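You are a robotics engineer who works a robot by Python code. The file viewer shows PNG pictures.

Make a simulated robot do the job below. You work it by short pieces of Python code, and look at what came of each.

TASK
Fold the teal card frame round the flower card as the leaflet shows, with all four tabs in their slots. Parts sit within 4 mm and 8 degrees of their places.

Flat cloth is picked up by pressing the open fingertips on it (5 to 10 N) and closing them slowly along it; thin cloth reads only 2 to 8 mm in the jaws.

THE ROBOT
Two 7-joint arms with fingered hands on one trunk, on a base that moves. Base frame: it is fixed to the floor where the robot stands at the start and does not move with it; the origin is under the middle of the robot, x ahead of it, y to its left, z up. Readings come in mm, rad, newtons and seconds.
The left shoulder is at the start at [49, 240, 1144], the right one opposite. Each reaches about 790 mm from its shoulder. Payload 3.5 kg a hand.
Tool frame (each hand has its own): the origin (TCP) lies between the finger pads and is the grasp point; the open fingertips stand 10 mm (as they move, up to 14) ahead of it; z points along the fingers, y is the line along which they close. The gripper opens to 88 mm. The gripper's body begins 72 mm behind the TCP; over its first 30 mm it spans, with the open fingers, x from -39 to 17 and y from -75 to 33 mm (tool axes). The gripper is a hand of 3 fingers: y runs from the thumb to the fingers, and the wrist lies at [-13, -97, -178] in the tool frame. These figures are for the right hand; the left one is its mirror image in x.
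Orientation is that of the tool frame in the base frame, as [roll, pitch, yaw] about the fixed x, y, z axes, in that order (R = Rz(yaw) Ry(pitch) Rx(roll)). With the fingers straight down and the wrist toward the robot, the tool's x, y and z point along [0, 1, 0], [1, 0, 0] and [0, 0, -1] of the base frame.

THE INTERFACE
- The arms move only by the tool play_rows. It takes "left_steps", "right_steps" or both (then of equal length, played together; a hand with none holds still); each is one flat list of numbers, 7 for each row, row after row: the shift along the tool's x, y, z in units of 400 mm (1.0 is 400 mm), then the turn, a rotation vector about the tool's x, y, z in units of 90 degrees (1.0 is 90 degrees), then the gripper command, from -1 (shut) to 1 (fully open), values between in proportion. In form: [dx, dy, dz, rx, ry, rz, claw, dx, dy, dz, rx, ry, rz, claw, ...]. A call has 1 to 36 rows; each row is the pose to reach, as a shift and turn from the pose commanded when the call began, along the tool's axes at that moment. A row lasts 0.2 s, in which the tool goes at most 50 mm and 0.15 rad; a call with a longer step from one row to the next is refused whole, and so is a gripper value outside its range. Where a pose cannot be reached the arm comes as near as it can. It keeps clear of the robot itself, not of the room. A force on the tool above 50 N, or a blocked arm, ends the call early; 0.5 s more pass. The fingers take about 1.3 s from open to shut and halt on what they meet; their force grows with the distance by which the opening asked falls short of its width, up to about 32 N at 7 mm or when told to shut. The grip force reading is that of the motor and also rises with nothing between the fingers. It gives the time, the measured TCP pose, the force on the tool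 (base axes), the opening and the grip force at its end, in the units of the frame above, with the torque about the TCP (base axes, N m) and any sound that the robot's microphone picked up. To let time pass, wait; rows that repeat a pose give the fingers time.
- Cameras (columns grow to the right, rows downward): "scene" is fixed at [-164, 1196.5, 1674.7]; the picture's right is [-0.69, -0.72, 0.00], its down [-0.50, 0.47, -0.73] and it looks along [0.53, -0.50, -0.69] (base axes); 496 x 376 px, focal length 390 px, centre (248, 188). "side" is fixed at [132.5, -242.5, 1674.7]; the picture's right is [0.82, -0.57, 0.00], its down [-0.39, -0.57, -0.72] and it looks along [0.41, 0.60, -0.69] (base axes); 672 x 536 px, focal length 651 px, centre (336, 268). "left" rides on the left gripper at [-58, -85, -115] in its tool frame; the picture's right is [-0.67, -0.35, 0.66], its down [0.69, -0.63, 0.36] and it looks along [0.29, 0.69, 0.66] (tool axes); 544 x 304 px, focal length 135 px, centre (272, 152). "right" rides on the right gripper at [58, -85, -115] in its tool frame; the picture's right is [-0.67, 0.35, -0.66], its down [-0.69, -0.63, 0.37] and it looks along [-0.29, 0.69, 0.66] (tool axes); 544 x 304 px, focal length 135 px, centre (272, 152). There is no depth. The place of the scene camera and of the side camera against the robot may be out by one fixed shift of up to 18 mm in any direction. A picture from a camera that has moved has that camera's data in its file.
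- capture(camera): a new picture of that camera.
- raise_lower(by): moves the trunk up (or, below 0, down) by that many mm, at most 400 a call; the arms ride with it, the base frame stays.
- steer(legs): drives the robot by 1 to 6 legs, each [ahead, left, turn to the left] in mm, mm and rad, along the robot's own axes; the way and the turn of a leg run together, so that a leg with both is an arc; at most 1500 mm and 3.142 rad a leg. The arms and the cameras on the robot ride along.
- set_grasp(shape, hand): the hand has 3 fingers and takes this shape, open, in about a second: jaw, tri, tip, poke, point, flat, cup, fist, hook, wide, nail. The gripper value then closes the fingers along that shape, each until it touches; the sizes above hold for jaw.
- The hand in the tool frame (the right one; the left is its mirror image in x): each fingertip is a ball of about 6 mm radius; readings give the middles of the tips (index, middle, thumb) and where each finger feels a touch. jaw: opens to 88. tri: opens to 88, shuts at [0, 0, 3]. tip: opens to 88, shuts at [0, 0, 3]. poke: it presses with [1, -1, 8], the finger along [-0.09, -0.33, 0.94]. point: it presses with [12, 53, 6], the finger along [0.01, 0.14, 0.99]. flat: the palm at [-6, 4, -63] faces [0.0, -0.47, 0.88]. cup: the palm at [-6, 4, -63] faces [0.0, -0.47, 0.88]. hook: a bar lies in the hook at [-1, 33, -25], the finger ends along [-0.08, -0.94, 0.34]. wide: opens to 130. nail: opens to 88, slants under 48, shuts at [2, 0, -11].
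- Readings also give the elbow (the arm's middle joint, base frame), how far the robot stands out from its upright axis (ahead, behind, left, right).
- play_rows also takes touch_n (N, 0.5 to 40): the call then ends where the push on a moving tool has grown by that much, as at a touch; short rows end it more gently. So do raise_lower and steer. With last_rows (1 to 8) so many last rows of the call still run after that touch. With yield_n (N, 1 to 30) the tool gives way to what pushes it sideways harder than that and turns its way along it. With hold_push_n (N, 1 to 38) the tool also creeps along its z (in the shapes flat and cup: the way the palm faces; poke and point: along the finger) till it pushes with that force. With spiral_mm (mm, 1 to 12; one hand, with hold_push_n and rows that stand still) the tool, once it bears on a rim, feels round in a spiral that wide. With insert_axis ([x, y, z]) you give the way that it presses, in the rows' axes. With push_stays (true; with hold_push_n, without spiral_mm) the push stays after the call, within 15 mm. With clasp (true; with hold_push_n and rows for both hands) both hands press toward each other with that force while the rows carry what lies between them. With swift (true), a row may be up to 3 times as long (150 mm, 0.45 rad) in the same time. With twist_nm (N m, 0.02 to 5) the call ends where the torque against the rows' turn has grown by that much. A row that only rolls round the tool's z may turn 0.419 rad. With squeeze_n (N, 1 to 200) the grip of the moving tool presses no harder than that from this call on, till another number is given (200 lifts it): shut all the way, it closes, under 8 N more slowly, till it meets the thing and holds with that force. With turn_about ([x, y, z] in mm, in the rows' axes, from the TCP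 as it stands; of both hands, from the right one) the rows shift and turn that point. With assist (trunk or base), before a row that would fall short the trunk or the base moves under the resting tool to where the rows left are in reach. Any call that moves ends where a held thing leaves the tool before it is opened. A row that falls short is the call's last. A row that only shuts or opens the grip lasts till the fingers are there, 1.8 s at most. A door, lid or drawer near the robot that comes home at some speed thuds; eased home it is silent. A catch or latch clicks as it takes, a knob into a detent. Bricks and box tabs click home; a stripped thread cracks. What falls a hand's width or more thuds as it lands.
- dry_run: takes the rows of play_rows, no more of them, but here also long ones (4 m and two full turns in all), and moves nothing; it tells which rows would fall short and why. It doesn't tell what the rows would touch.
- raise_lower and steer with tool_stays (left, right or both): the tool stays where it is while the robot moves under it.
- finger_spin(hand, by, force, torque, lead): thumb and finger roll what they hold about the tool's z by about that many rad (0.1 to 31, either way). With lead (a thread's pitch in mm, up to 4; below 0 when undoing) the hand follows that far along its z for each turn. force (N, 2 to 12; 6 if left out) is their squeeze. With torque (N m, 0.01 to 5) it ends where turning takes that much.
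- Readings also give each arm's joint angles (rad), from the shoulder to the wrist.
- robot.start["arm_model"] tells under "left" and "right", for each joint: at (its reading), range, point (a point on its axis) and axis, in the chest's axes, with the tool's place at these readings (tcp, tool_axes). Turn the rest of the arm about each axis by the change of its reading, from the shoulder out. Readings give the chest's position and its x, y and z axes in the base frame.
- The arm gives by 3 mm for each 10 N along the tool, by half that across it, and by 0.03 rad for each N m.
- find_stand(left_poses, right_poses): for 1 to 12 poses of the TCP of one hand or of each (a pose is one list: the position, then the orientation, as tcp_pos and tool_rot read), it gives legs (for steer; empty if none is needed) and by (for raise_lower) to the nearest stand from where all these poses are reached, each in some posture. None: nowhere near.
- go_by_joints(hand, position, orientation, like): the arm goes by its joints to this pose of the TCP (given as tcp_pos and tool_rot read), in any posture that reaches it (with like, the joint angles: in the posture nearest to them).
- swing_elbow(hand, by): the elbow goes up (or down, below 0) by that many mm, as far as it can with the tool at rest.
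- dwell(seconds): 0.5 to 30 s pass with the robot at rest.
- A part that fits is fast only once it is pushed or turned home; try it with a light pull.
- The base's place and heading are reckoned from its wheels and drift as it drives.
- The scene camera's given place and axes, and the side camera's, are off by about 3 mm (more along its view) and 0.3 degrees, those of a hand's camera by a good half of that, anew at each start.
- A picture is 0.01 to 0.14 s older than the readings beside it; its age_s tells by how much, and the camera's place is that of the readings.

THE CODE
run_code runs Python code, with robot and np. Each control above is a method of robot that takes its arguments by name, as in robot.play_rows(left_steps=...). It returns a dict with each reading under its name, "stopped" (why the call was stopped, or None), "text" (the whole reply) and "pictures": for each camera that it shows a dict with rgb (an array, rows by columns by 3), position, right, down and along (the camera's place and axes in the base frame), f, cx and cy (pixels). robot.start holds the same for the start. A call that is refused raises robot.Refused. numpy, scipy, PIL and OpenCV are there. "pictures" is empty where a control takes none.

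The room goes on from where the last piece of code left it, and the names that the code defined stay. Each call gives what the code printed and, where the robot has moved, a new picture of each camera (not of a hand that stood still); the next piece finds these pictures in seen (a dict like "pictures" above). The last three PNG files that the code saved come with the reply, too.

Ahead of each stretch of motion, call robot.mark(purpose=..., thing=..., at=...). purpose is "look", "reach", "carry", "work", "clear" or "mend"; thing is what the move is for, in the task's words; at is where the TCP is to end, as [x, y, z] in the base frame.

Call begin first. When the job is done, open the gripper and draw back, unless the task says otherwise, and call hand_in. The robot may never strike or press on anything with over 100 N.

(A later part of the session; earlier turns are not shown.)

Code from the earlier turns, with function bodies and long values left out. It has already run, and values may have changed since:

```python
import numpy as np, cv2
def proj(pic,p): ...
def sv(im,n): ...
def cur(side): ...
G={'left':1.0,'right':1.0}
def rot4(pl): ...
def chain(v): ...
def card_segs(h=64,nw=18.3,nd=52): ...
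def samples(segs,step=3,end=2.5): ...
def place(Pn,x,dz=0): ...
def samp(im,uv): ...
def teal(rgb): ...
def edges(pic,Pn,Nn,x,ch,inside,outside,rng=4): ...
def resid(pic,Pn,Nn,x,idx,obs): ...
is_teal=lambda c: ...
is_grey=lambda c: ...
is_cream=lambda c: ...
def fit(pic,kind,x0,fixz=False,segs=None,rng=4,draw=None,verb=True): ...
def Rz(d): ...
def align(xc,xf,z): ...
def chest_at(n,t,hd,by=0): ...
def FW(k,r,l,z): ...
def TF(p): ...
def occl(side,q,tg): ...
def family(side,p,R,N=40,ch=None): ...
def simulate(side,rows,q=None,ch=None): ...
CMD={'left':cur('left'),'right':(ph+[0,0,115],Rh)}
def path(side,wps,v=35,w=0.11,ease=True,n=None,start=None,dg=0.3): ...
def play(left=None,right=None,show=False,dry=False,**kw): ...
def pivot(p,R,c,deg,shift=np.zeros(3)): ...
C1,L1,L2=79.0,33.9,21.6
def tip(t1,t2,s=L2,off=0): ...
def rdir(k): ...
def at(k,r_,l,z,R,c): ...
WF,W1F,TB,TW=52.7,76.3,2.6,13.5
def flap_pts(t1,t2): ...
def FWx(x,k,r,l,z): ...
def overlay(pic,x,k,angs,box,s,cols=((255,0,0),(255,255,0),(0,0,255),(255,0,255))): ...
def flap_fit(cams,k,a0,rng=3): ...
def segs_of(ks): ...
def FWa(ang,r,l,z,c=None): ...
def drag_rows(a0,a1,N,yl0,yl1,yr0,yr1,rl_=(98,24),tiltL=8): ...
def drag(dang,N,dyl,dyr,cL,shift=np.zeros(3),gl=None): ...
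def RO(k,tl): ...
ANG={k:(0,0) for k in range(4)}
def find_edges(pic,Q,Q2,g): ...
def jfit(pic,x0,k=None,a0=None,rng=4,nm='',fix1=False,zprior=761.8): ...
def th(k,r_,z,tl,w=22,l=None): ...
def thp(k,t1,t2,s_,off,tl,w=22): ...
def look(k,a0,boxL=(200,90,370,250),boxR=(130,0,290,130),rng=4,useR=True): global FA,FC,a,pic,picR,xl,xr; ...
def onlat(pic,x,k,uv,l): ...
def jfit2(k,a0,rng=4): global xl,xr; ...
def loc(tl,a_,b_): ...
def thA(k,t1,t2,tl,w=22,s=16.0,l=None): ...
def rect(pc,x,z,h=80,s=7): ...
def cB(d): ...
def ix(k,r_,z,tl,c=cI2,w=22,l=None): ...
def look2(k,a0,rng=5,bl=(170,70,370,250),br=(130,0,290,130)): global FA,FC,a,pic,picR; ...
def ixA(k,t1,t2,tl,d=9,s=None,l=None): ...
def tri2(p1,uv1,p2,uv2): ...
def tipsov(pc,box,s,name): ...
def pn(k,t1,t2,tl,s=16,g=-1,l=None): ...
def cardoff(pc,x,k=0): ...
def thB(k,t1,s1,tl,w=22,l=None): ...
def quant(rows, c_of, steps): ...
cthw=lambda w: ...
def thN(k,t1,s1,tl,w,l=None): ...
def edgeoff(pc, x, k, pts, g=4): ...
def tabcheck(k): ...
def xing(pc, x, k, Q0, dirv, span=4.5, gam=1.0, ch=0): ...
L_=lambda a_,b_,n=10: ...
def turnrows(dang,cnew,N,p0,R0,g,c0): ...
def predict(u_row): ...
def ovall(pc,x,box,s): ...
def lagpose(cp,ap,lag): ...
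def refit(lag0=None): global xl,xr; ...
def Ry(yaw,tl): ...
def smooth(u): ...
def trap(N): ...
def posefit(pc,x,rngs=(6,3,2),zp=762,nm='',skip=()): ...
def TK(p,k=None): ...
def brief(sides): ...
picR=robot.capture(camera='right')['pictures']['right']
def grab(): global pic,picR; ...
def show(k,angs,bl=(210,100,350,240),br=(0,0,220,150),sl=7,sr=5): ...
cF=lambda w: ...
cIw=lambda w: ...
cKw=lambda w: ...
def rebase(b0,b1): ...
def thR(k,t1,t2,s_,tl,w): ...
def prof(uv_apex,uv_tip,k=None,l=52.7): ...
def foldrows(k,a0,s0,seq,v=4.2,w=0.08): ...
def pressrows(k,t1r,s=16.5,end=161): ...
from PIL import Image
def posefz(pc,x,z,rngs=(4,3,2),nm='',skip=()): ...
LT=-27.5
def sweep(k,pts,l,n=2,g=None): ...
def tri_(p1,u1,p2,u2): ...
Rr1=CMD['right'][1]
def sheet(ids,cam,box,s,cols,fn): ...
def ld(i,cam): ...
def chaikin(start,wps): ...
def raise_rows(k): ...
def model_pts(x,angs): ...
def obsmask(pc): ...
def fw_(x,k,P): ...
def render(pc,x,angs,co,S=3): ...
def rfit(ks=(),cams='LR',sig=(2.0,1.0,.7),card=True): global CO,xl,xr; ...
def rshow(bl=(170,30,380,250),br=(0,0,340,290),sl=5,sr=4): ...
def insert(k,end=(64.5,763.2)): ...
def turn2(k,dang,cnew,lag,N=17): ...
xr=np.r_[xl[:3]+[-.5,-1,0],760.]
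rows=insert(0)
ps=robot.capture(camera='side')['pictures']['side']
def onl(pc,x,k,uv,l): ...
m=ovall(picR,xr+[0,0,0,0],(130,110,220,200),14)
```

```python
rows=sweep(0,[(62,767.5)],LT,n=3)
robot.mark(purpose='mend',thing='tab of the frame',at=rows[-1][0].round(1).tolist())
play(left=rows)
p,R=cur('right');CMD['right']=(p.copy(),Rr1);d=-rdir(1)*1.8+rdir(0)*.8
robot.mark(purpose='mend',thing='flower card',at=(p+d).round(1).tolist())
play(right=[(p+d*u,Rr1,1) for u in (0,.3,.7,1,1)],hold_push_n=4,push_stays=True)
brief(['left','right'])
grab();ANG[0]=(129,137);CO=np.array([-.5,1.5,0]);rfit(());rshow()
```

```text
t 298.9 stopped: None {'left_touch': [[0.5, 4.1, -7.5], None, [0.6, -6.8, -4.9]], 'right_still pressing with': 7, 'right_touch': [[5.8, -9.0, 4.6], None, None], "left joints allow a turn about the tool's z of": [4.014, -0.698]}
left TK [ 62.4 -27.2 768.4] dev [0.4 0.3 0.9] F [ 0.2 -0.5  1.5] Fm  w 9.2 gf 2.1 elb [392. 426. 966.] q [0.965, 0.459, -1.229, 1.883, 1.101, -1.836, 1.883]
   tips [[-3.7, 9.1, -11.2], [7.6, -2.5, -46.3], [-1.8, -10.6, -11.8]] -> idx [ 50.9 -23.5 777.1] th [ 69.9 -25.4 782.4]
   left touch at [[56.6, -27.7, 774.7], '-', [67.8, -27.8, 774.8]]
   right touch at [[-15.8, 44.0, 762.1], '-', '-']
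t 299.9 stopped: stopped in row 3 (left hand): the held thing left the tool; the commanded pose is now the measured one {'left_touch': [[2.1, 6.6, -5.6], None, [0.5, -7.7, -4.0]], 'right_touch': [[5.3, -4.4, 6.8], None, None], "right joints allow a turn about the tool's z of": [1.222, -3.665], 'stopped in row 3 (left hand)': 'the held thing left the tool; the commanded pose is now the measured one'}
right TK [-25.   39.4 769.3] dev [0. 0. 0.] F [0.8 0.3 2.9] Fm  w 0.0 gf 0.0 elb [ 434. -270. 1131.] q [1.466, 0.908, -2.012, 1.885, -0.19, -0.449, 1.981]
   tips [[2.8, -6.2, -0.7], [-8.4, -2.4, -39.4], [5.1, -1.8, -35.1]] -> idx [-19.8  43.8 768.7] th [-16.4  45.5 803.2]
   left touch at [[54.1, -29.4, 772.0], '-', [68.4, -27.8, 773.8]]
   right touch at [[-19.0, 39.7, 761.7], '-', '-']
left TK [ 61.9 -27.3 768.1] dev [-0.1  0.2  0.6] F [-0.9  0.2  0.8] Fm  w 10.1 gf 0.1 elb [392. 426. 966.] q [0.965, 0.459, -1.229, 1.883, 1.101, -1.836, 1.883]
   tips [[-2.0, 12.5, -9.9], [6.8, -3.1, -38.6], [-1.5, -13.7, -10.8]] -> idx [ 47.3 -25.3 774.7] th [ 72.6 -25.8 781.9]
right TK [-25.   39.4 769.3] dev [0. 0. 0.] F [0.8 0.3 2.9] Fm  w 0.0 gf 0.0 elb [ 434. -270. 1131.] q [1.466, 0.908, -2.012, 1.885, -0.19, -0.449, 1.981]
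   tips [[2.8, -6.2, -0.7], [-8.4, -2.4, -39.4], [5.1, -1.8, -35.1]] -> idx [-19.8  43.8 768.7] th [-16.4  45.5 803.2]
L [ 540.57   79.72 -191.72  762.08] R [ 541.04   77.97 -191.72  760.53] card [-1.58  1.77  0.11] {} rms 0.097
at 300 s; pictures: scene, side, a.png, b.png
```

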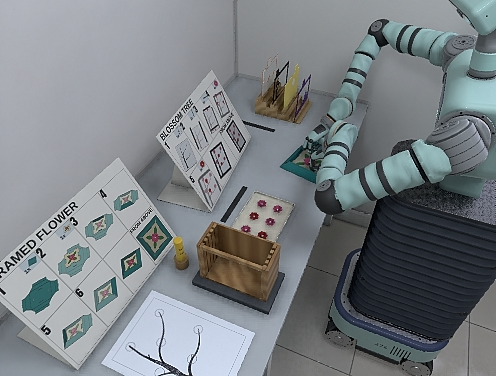

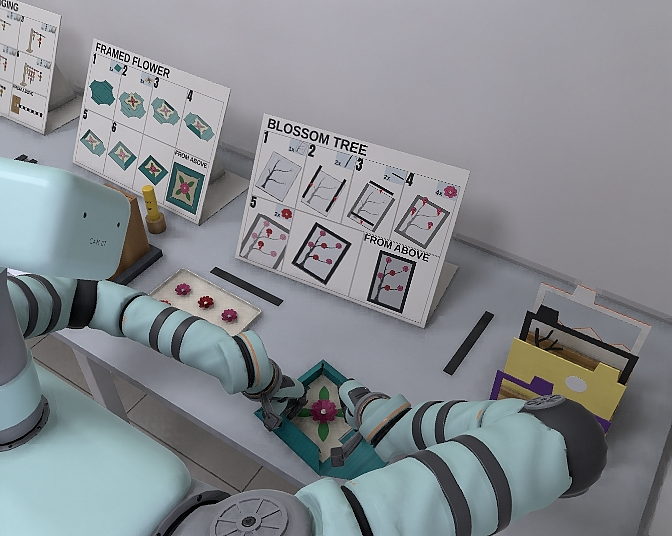

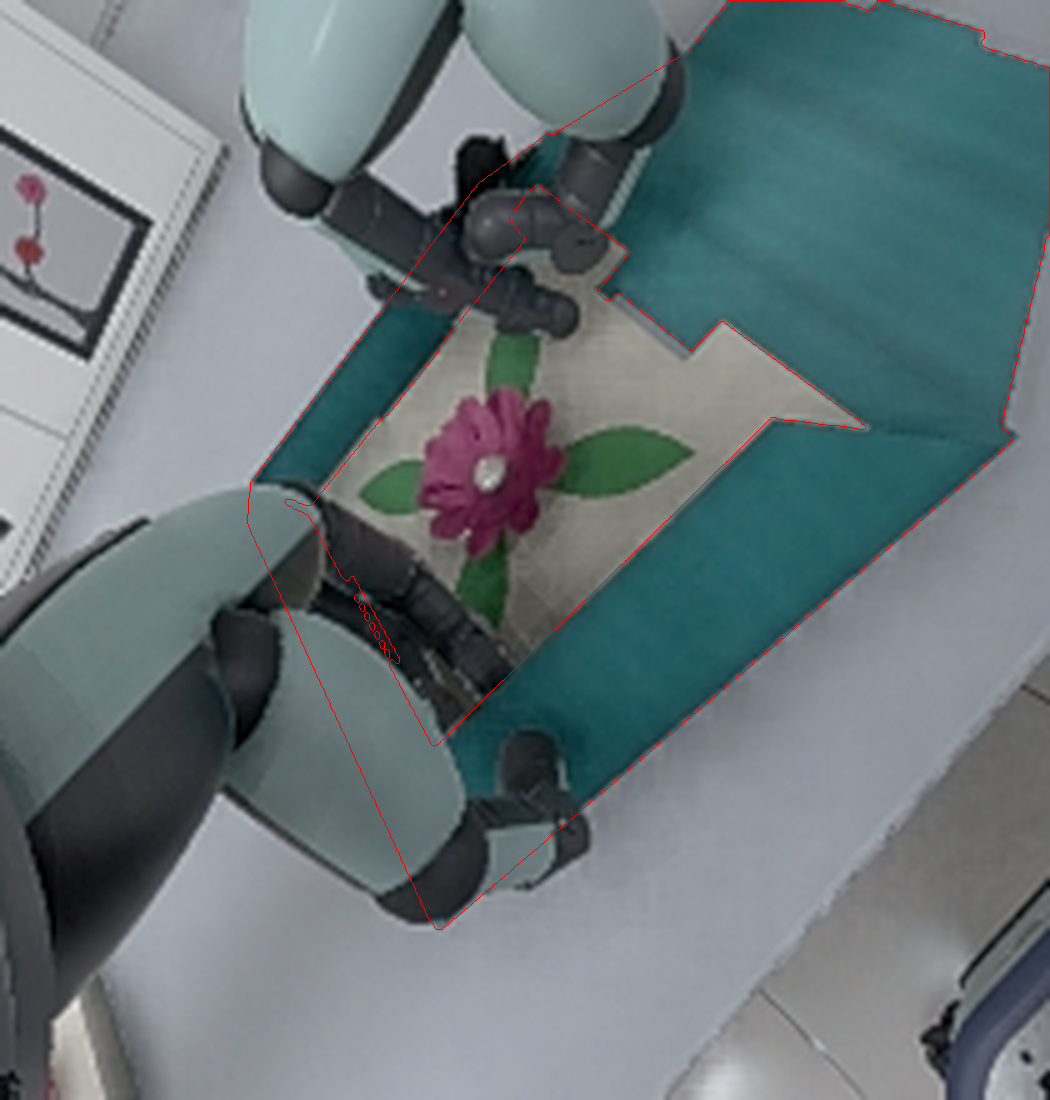

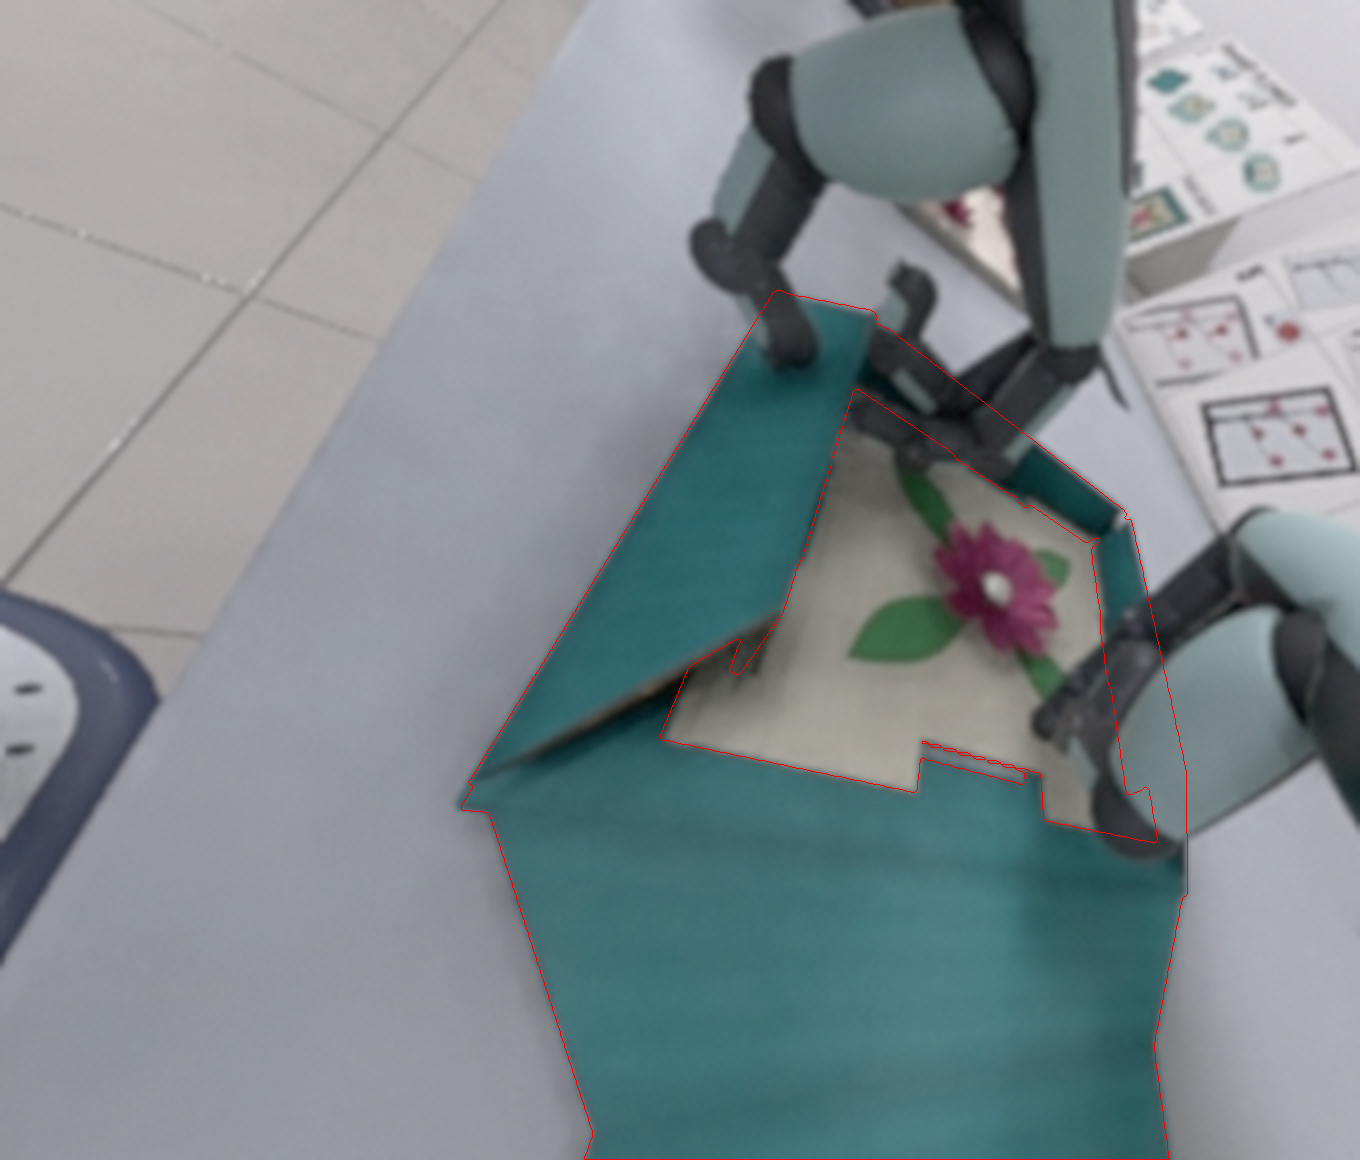

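```python
p,R=cur('right');CMD['right']=(p.copy(),Rr1)
robot.mark(purpose='mend',thing='flower card',at=p.round(1).tolist())
play(right=[(p+[0,0,4.],Rr1,1),(p+[0,0,5.],Rr1,1)])
p,R=cur('right');CMD['right']=(p.copy(),Rr1)
play(right=[(p-[0,0,u],Rr1,1) for u in (1,2,2)],hold_push_n=6,push_stays=True)
brief(['left','right'])
grab();ANG[0]=(129,128);rfit(());rshow()
print(G,TK(CMD['left'][0]))
```

```text
t 300.9 stopped: None {'left_touch': [[1.3, 8.1, -4.7], None, [1.6, -7.8, -4.9]], "right joints allow a turn about the tool's z of": [1.222, -3.665]}
right TK [-23.8  39.5 774.1] dev [ 1.2  0.1 -0.2] F [-0.5  0.5  0.5] Fm  w 0.0 gf 0.0 elb [ 433. -272. 1135.] q [1.478, 0.916, -2.016, 1.902, -0.178, -0.454, 1.976]
   tips [[1.5, -1.7, 1.9], [-8.4, -2.4, -39.4], [4.7, -2.6, -34.7]] -> idx [-21.9  40.  771.9] th [-15.3  46.3 807.5]
   left touch at [[53.3, -28.6, 771.3], '-', [68.7, -28.9, 775.3]]
t 302.0 stopped: None {'left_touch': [[0.7, 7.5, -6.1], [6.9, 5.2, -20.9], [1.1, -7.6, -5.2]], 'right_still pressing with': 6, 'right_touch': [[4.5, 2.0, 7.7], None, None], "right joints allow a turn about the tool's z of": [1.222, -3.665]}
right TK [-23.4  41.5 770.3] dev [0.7 2.7 1.3] F [-1.4 -0.6  9.5] Fm  w 0.0 gf 0.1 elb [ 428. -275. 1132.] q [1.457, 0.913, -2.004, 1.885, -0.194, -0.445, 1.972]
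   tips [[2.2, -2.4, 1.3], [-8.4, -2.4, -39.4], [4.7, -2.6, -34.7]] -> idx [-20.5  42.4 768.5] th [-14.6  48.5 803.6]
   left touch at [[53.4, -27.2, 772.2], [52.0, -33.4, 787.1], [68.2, -27.6, 775.0]]
   right touch at [[-20.9, 36.3, 763.2], '-', '-']
left TK [ 62.1 -26.5 768.1] dev [0.1 1.  0.6] F [-0.5 -0.6  2.6] Fm  w 11.1 gf 0.0 elb [391. 426. 968.] q [0.965, 0.459, -1.227, 1.885, 1.105, -1.84, 1.883]
   tips [[-2.5, 10.5, -11.7], [8.0, -4.4, -40.2], [-1.9, -11.5, -12.3]] -> idx [ 49.1 -24.  776.9] th [ 70.3 -24.6 782.8]
right TK [-23.4  41.5 770.3] dev [0.7 2.7 1.3] F [-1.4 -0.6  9.5] Fm  w 0.0 gf 0.1 elb [ 428. -275. 1132.] q [1.457, 0.913, -2.004, 1.885, -0.194, -0.445, 1.972]
   tips [[2.2, -2.4, 1.3], [-8.4, -2.4, -39.4], [4.7, -2.6, -34.7]] -> idx [-20.5  42.4 768.5] th [-14.6  48.5 803.6]
L [ 541.83   79.76 -191.85  761.84] R [ 542.06   77.22 -191.99  760.82] card [-2.05  2.28 -0.21] {} rms 0.131
{'left': -0.7681818181818182, 'right': 1} [ 62.  -27.5 767.5]
at 302 s; pictures: scene, side, a.png, b.png
```

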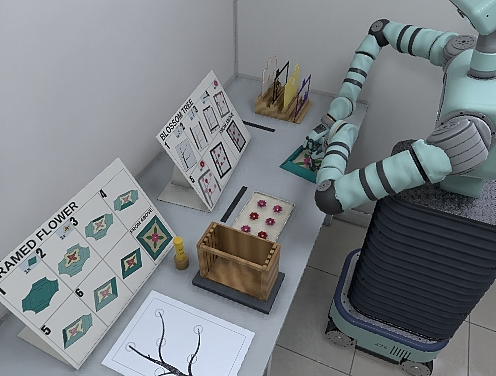

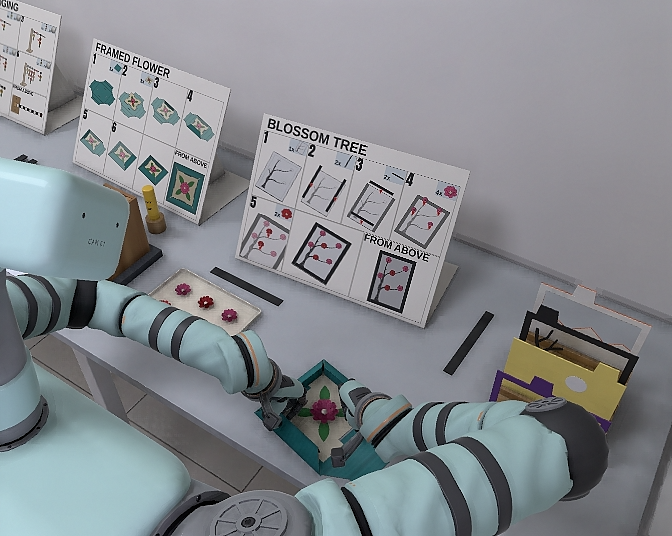

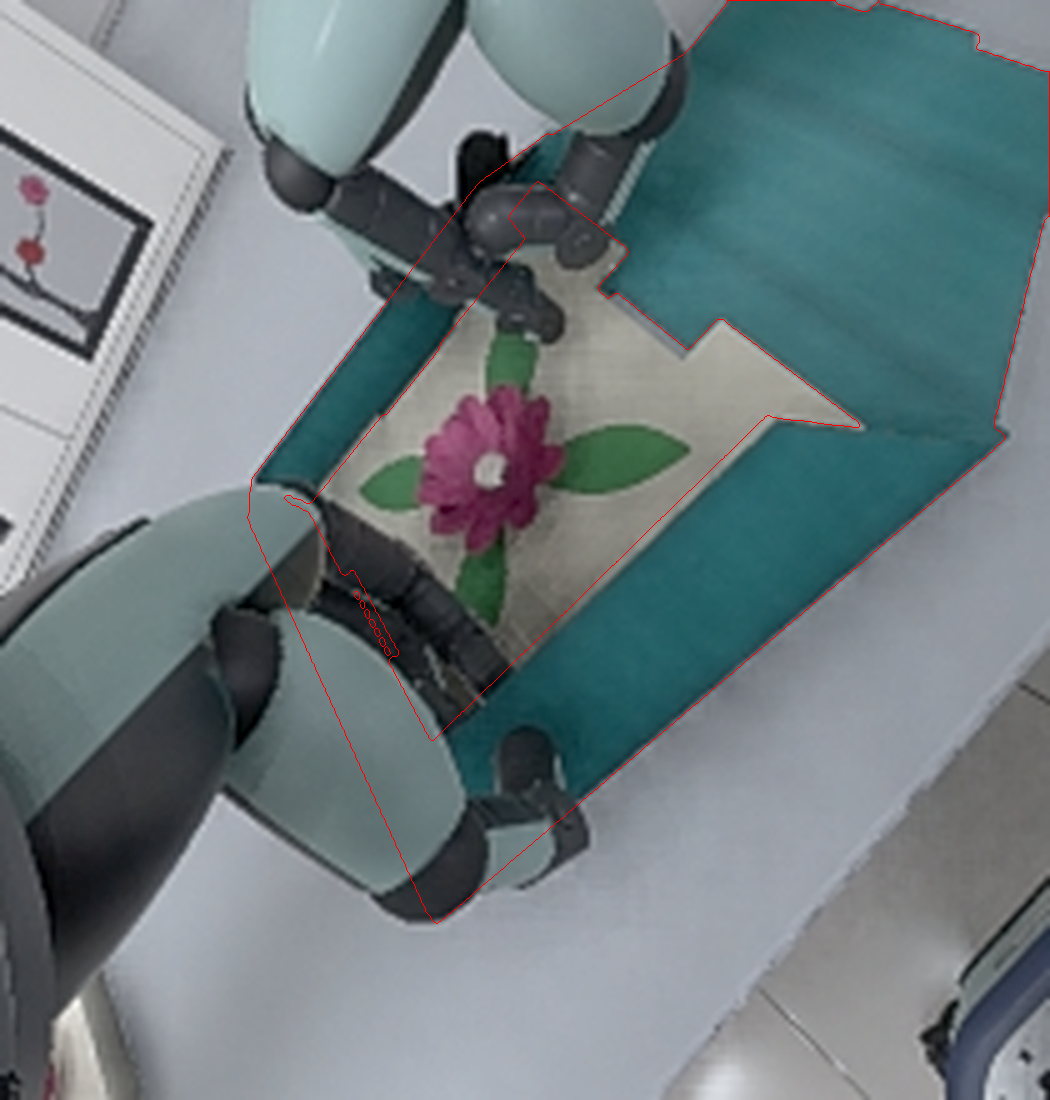

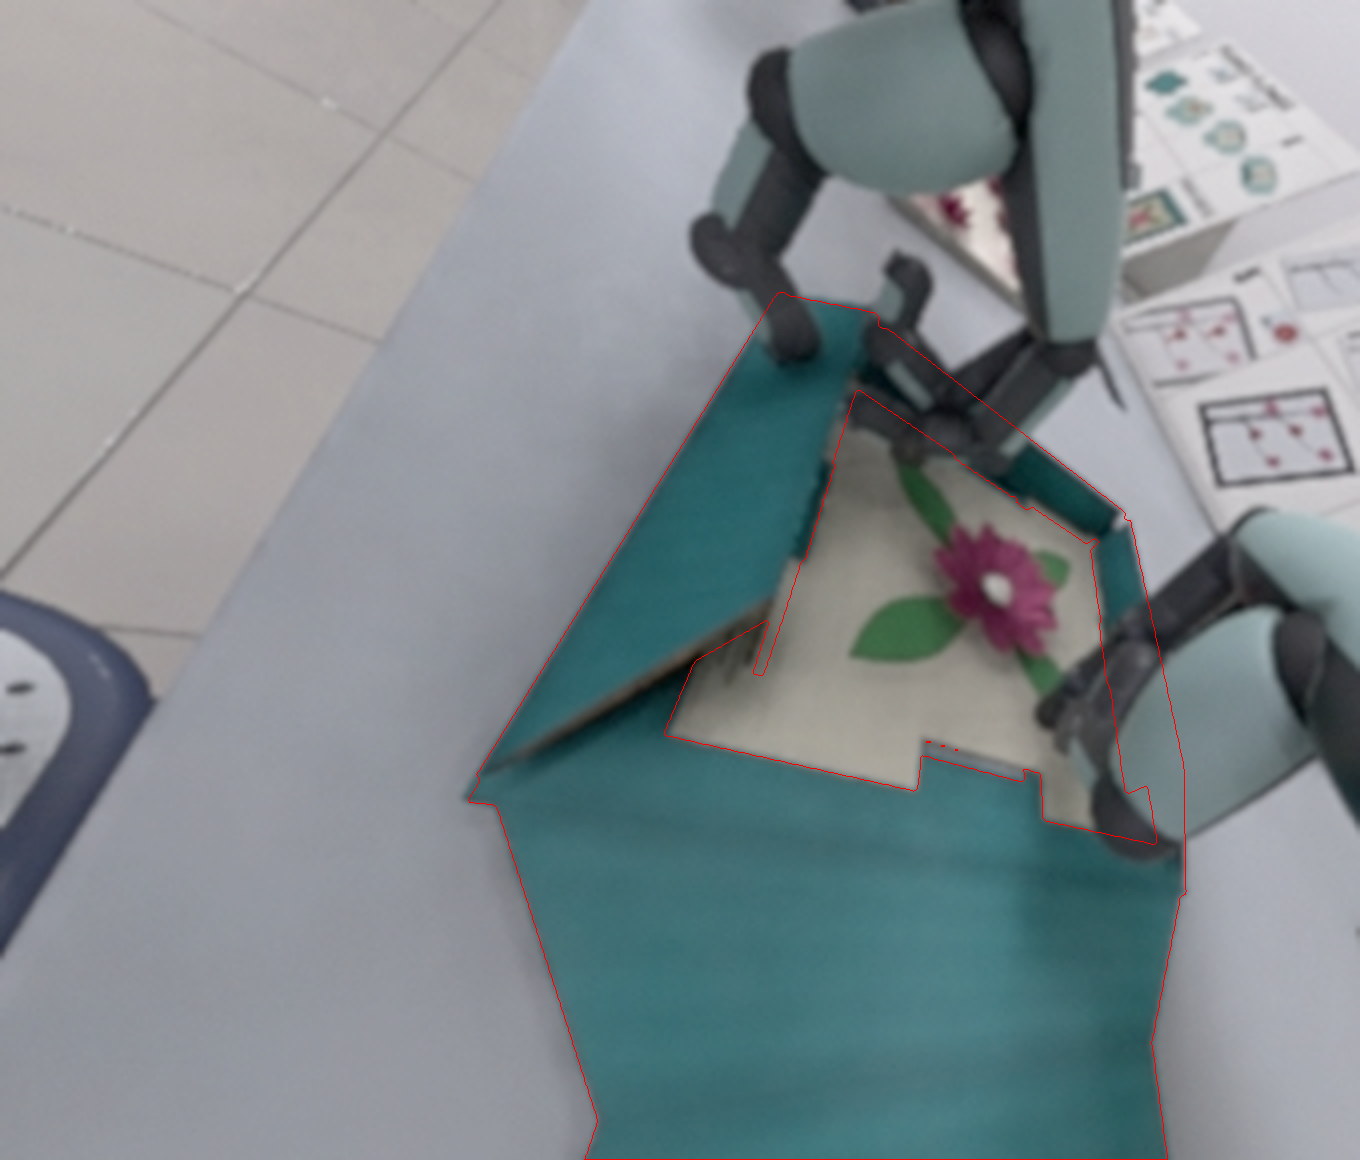

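```python
ANG[0]=(126,138);rfit((0,))
print(onl(picR,xr,0,(735/4-.5,680/4-.5),52.7),onl(picR,xr,0,(770/4-.5,600/4-.5),52.7),tip(*ANG[0],L2+TB))
sv(ovall(picR,xr,(130,100,230,200),13),'a.png')
FC=np.array([541.3,79.6]);FA=-191.9;print(TK(CMD['left'][0]),TK(cur('left')[0]))
```

```text
L [ 541.91   79.63 -191.85  761.72] R [ 542.13   77.17 -192.    760.68] card [-2.18  2.16 -0.26] {0: (123.9, 159.1)} rms 0.094
[ 55.28 761.49] [ 59.64 787.62] [ 65.54 764.76]
[ 64.05 -27.29 767.5 ] [ 64.15 -26.33 768.1 ]
at 302 s; pictures: a.png
```

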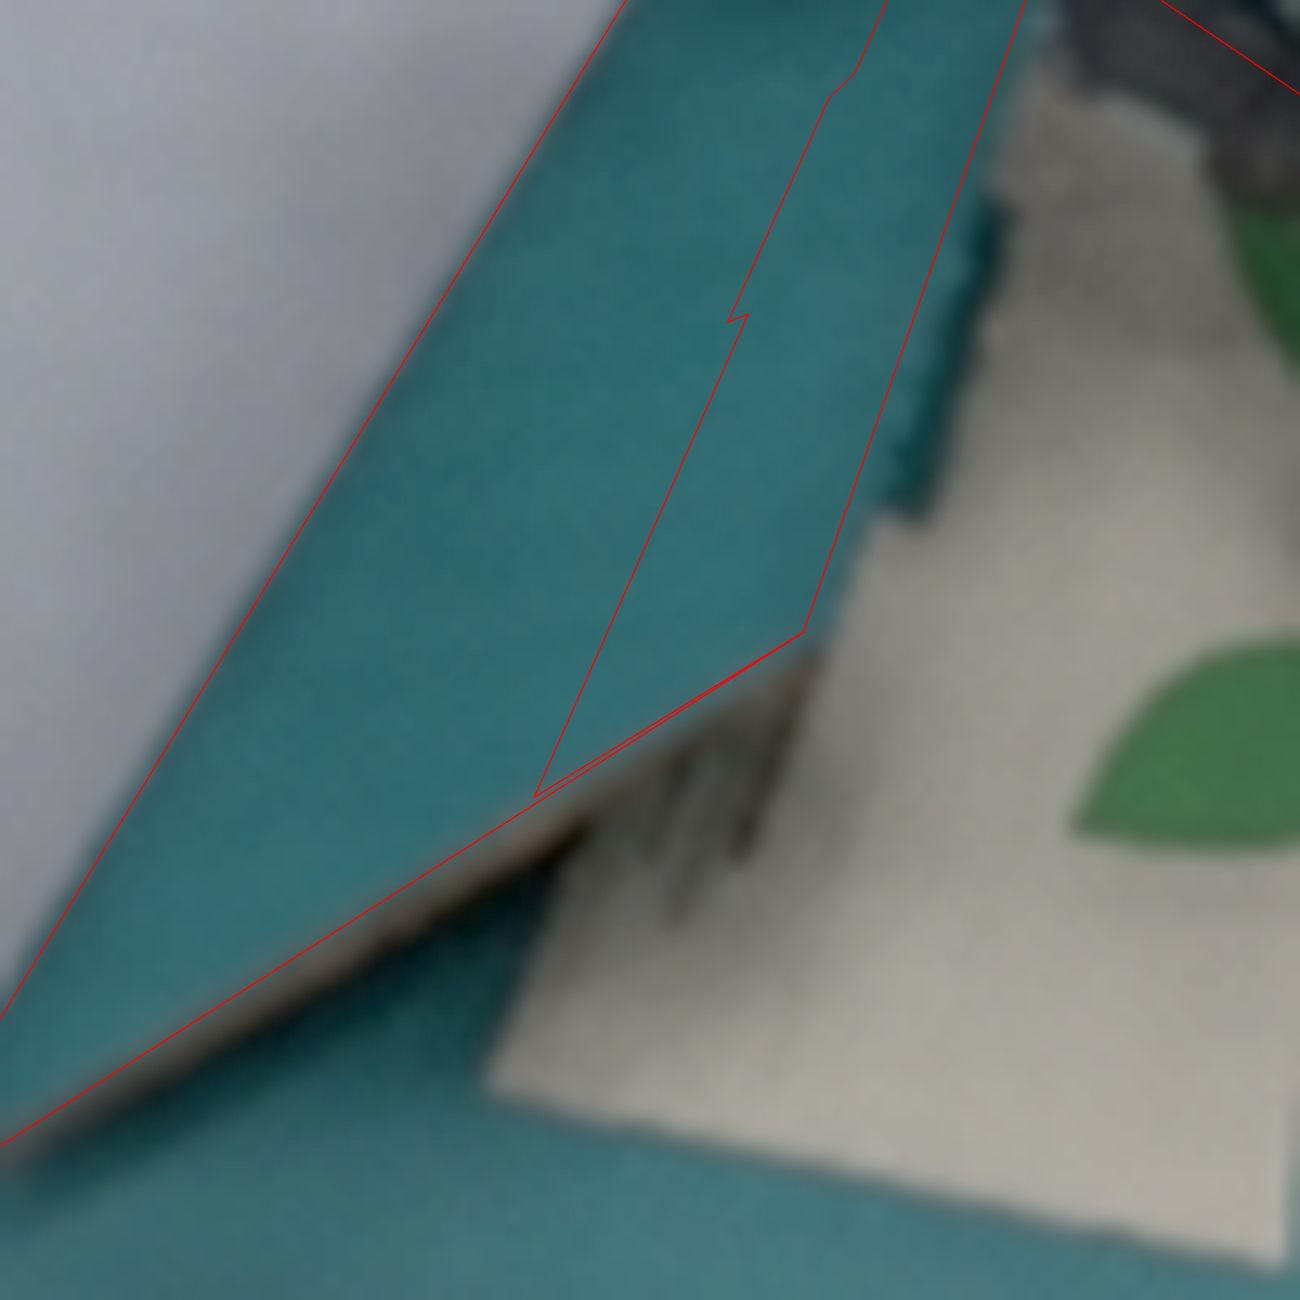

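```python
print(onl(picR,xr,0,(130+742/13-.5,100+865/13-.5),52.7))
rows=sweep(0,[(61,767),(61,765.5),(62.6,764.3),(64.0,763.2)],LT)
robot.mark(purpose='mend',thing='tab of the frame',at=rows[-1][0].round(1).tolist())
play(left=rows+rows[-1:])
brief(['left','right'])
grab();ANG[0]=(136,137);rfit(());rshow()
```

```text
[ 55.2 767.4]
t 304.4 stopped: None {'left_touch': [[1.2, 8.1, -5.2], [8.3, 1.4, -20.3], [1.2, -6.6, -4.5]], 'right_still pressing with': 6, 'right_touch': [[3.5, 4.3, 8.3], None, None], "left joints allow a turn about the tool's z of": [3.84, -0.698]}
left TK [ 63.3 -27.8 765.7] dev [-0.7 -0.3  2.5] F [-1.2  1.3  8.4] Fm  w 11.4 gf 0.0 elb [391. 425. 968.] q [0.963, 0.461, -1.229, 1.876, 1.096, -1.822, 1.864]
   tips [[-1.1, 12.4, -9.3], [7.1, -2.9, -39.9], [-1.9, -11.5, -12.3]] -> idx [ 49.1 -26.7 771.8] th [ 71.6 -25.9 780.4]
   left touch at [[54.2, -29.0, 768.8], [57.1, -36.1, 785.1], [68.7, -29.0, 771.6]]
   right touch at [[-22.3, 34.1, 763.2], '-', '-']
left TK [ 63.3 -27.8 765.7] dev [-0.7 -0.3  2.5] F [-1.2  1.3  8.4] Fm  w 11.4 gf 0.0 elb [391. 425. 968.] q [0.963, 0.461, -1.229, 1.876, 1.096, -1.822, 1.864]
   tips [[-1.1, 12.4, -9.3], [7.1, -2.9, -39.9], [-1.9, -11.5, -12.3]] -> idx [ 49.1 -26.7 771.8] th [ 71.6 -25.9 780.4]
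right TK [-22.9  41.  770.4] dev [-0.3  2.7  1.4] F [0.1 1.7 7.3] Fm  w 0.0 gf 0.0 elb [ 428. -275. 1132.] q [1.457, 0.915, -2.004, 1.887, -0.19, -0.445, 1.97]
   tips [[2.7, 1.0, 3.2], [-8.4, -2.4, -39.4], [5.1, -2.1, -35.2]] -> idx [-21.2  38.3 767.5] th [-14.1  47.5 804.3]
L [ 542.44   80.67 -192.06  761.41] R [ 543.4    77.95 -192.05  761.04] card [-2.5   1.98 -0.32] {} rms 0.118
at 304 s; pictures: scene, side, a.png, b.png
```

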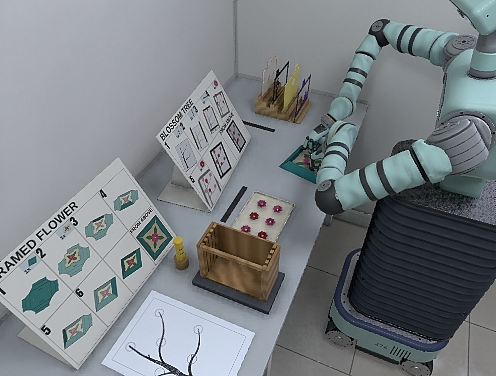

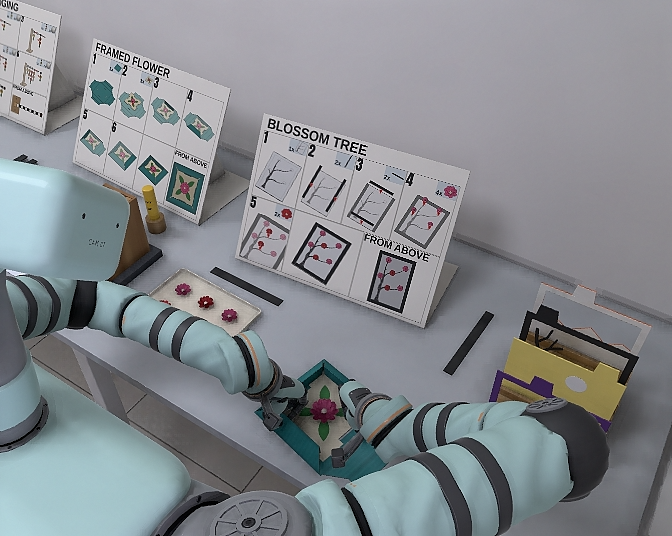

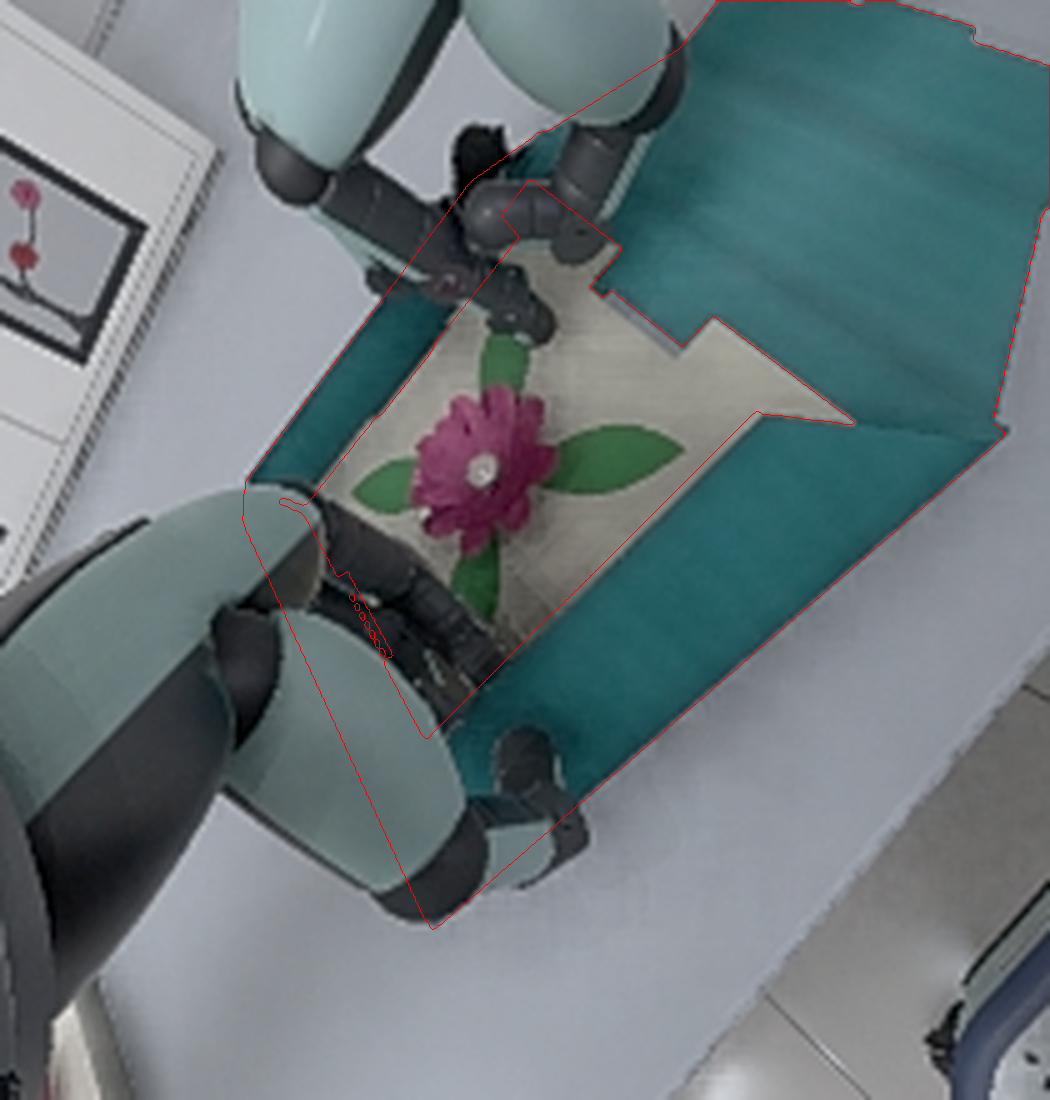

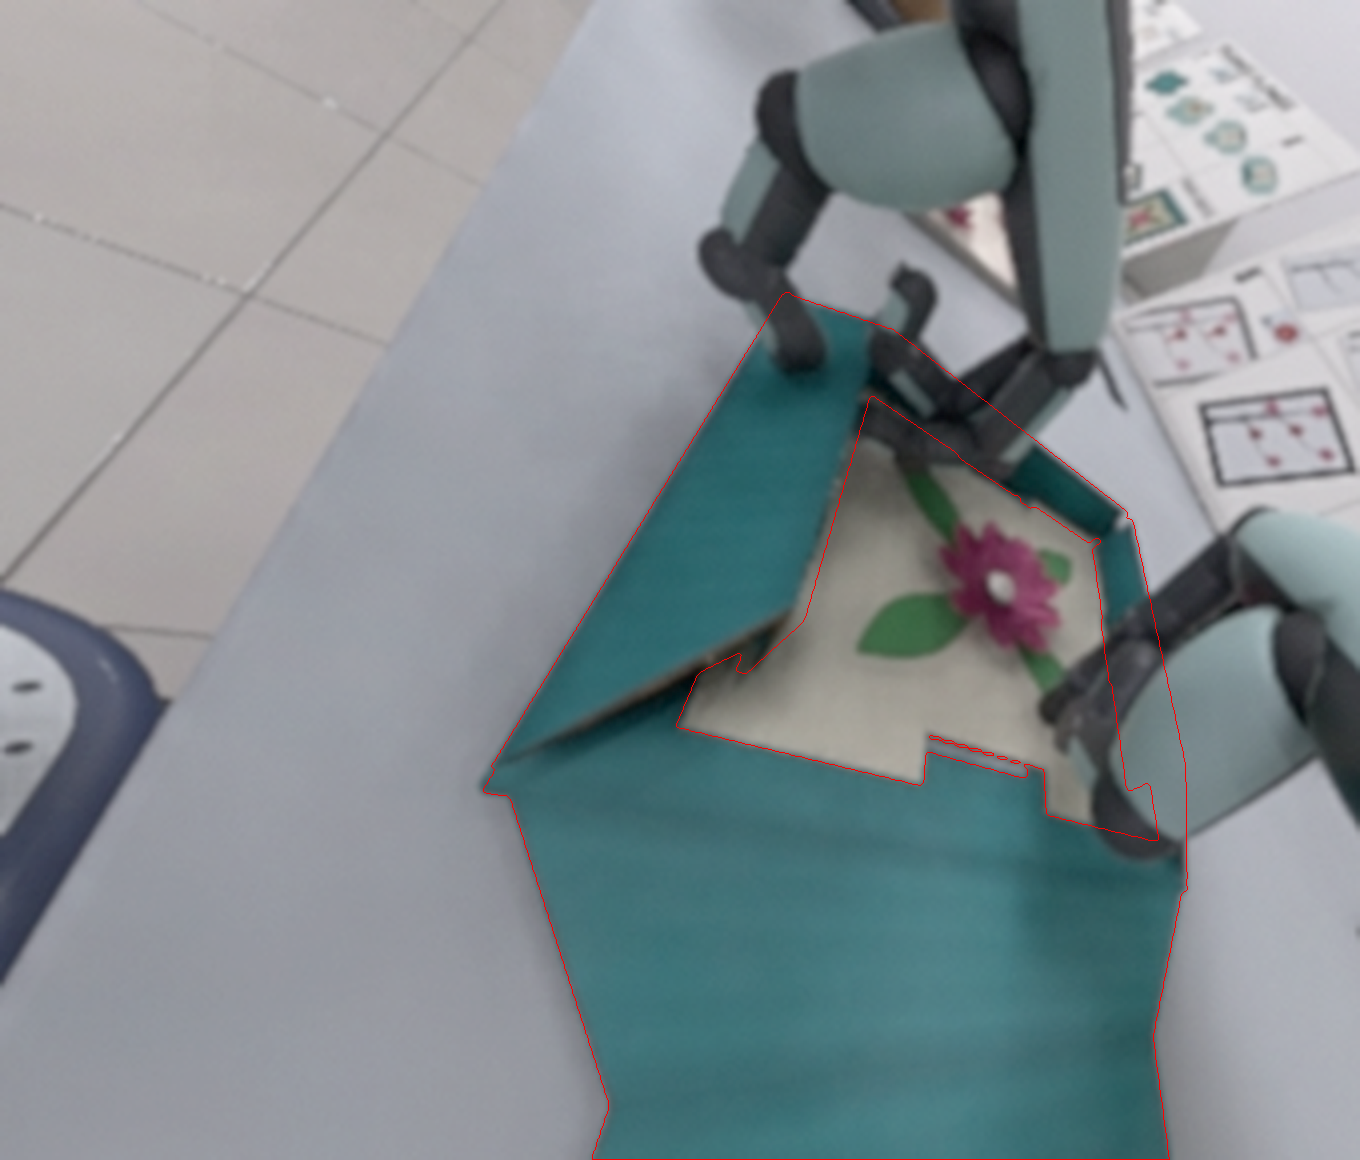

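```python
ims=[robot.capture(camera='right')['pictures']['right']['rgb'].astype(float) for _ in range(4)];avg=np.mean(ims,0)
def zoom(a,box,s,g=.6): return (255*(np.array(Image.fromarray(a.astype(np.uint8)).crop(box).resize(((box[2]-box[0])*s,(box[3]-box[1])*s),Image.BICUBIC))/255.)**g).astype(np.uint8)
box=(160,105,230,190);s=16
im=zoom(avg,box,s)
for r_ in (52,54,56,58,60):
    for z_ in (762.4,765):
        uv=(proj(picR,fw_(xr,0,[(r_,52.7,z_)]))[0]-box[:2]+.5)*s;cv2.circle(im,tuple(uv.astype(int)),3,(255,0,0) if z_<764 else (255,255,0),-1)
for t1 in (130,133,136):
    a=tip(t1,137,0);uv=(proj(picR,fw_(xr,0,[(a[0],52.7,a[1])]))[0]-box[:2]+.5)*s;cv2.circle(im,tuple(uv.astype(int)),3,(0,0,255),-1)
sv(im,'a.png')
ims=[robot.capture(camera='scene')['pictures']['scene']['rgb'].astype(float) for _ in range(3)];sv(zoom(np.mean(ims,0),(270,130,350,195),14,.8),'b.png')
```

```text
at 304 s; pictures: a.png, b.png
```

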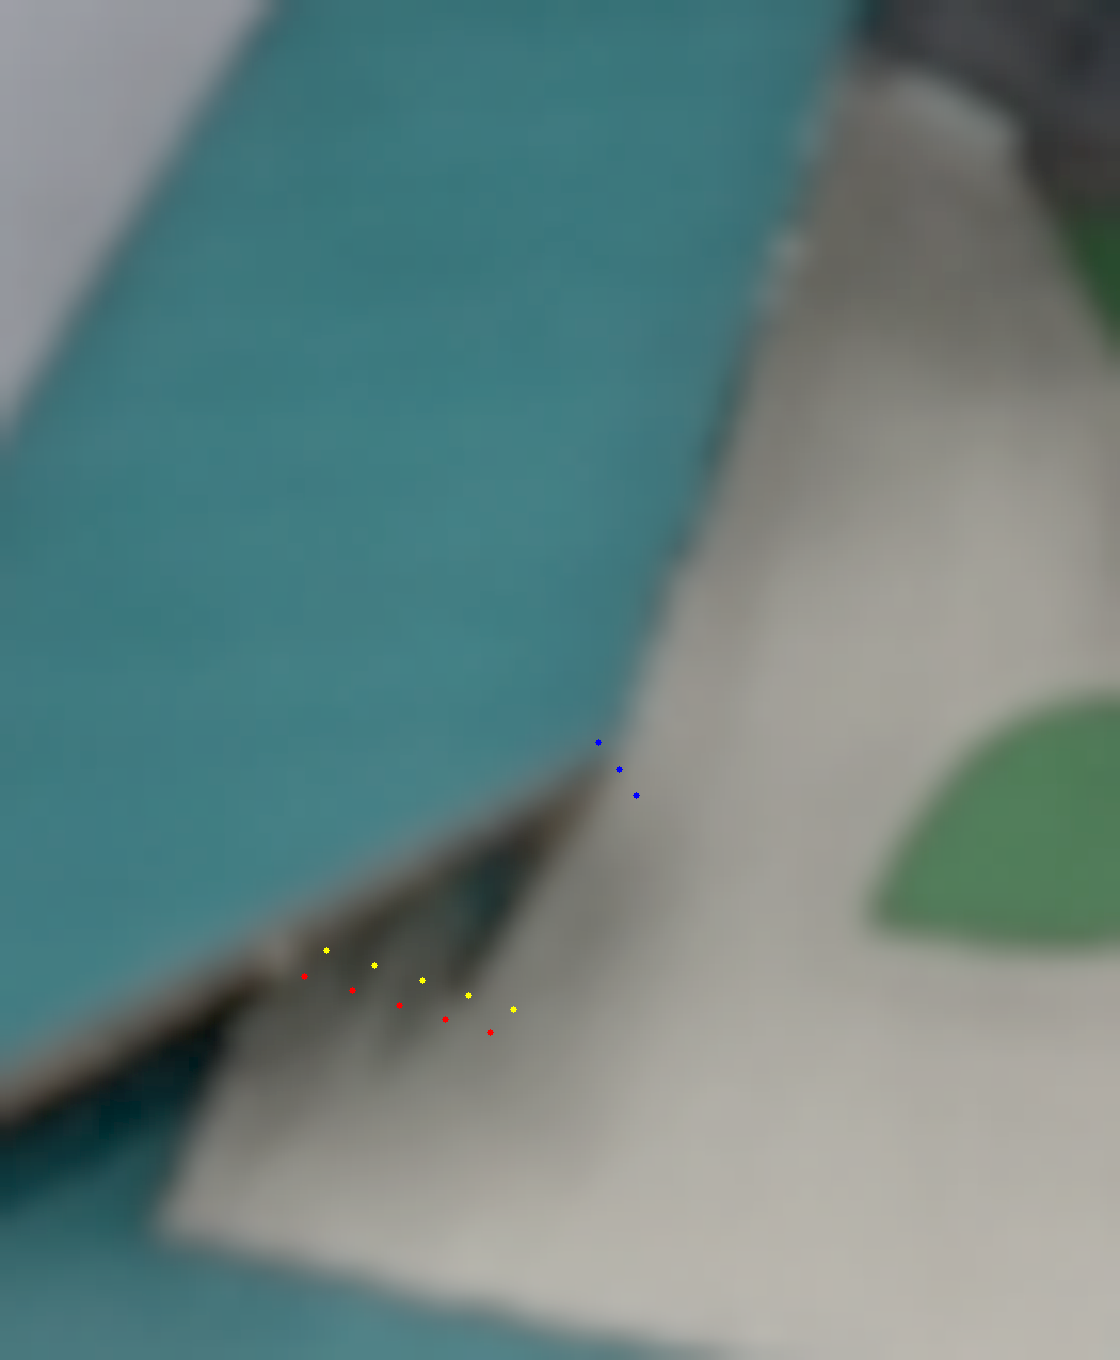

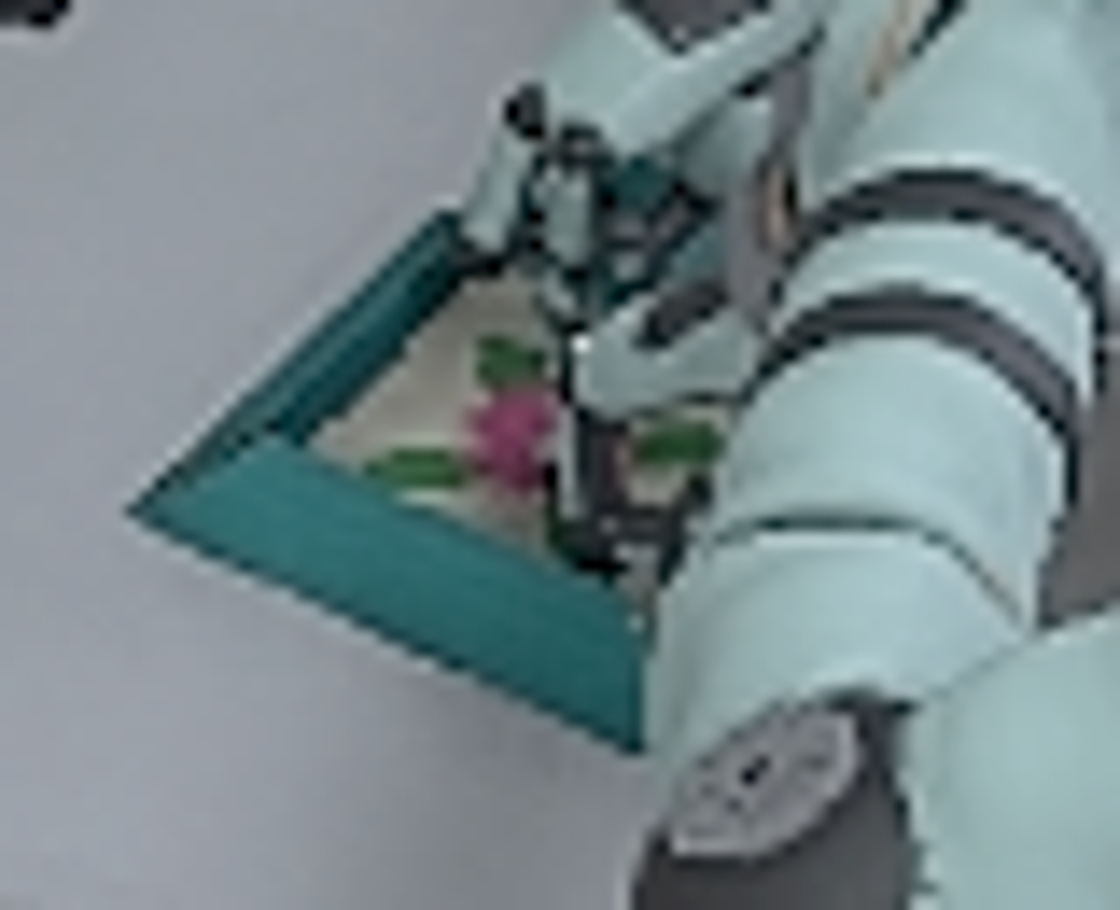

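```python
rows=sweep(0,[(66.2,763.6)],LT,n=4)
robot.mark(purpose='mend',thing='tab of the frame',at=rows[-1][0].round(1).tolist())
play(left=rows+rows[-1:])
brief(['left','right'])
grab();rfit(())
def corner(k=0,box=(160,105,230,190),s=16):
    im=zoom(picR['rgb'],box,s)
    for r_ in (52,54,56,58,60):
        for z_ in (762.4,765):
            uv=(proj(picR,fw_(xr,k,[(r_,52.7,z_)]))[0]-box[:2]+.5)*s;cv2.circle(im,tuple(uv.astype(int)),3,(255,0,0) if z_<764 else (255,255,0),-1)
    for t1 in (130,133,136):
        a=tip(t1,137,0);uv=(proj(picR,fw_(xr,k,[(a[0],52.7,a[1])]))[0]-box[:2]+.5)*s;cv2.circle(im,tuple(uv.astype(int)),3,(0,0,255),-1)
    sv(im,'c.png')
corner()
```

```text
t 305.6 stopped: None {'left_touch': [[-0.8, 5.7, -7.1], [7.9, 2.1, -19.9], [0.5, -6.4, -5.5]], 'right_still pressing with': 6, 'right_touch': [[4.0, 3.3, 9.2], None, None], "left joints allow a turn about the tool's z of": [3.84, -0.698]}
left TK [ 63.3 -26.9 766.5] dev [-2.9  0.6  2.9] F [-2.8  0.1  5.9] Fm  w 10.4 gf 0.0 elb [391. 425. 968.] q [0.963, 0.461, -1.229, 1.881, 1.098, -1.829, 1.869]
   tips [[-1.8, 11.4, -8.9], [8.4, -3.5, -39.9], [-1.6, -11.2, -11.9]] -> idx [ 50.1 -25.1 772.4] th [ 71.3 -25.2 780.7]
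   left touch at [[56.1, -26.1, 772.0], [56.5, -34.7, 785.3], [68.2, -27.4, 773.4]]
   right touch at [[-21.7, 34.2, 762.2], '-', '-']
left TK [ 63.3 -26.9 766.5] dev [-2.9  0.6  2.9] F [-2.8  0.1  5.9] Fm  w 10.4 gf 0.0 elb [391. 425. 968.] q [0.963, 0.461, -1.229, 1.881, 1.098, -1.829, 1.869]
   tips [[-1.8, 11.4, -8.9], [8.4, -3.5, -39.9], [-1.6, -11.2, -11.9]] -> idx [ 50.1 -25.1 772.4] th [ 71.3 -25.2 780.7]
right TK [-23.1  40.6 770.5] dev [-0.5  2.3  1.5] F [1.  0.8 4.6] Fm  w 0.0 gf 0.0 elb [ 428. -275. 1132.] q [1.459, 0.915, -2.004, 1.887, -0.188, -0.443, 1.969]
   tips [[2.7, 1.0, 3.2], [-8.4, -2.4, -39.4], [5.5, -2.5, -34.7]] -> idx [-21.4  38.  767.6] th [-13.9  47.1 803.9]
L [ 542.35   79.57 -191.9   763.35] R [ 543.27   78.08 -191.91  760.97] card [-2.3   1.78 -0.2 ] {} rms 0.123
at 306 s; pictures: scene, side, c.png
```

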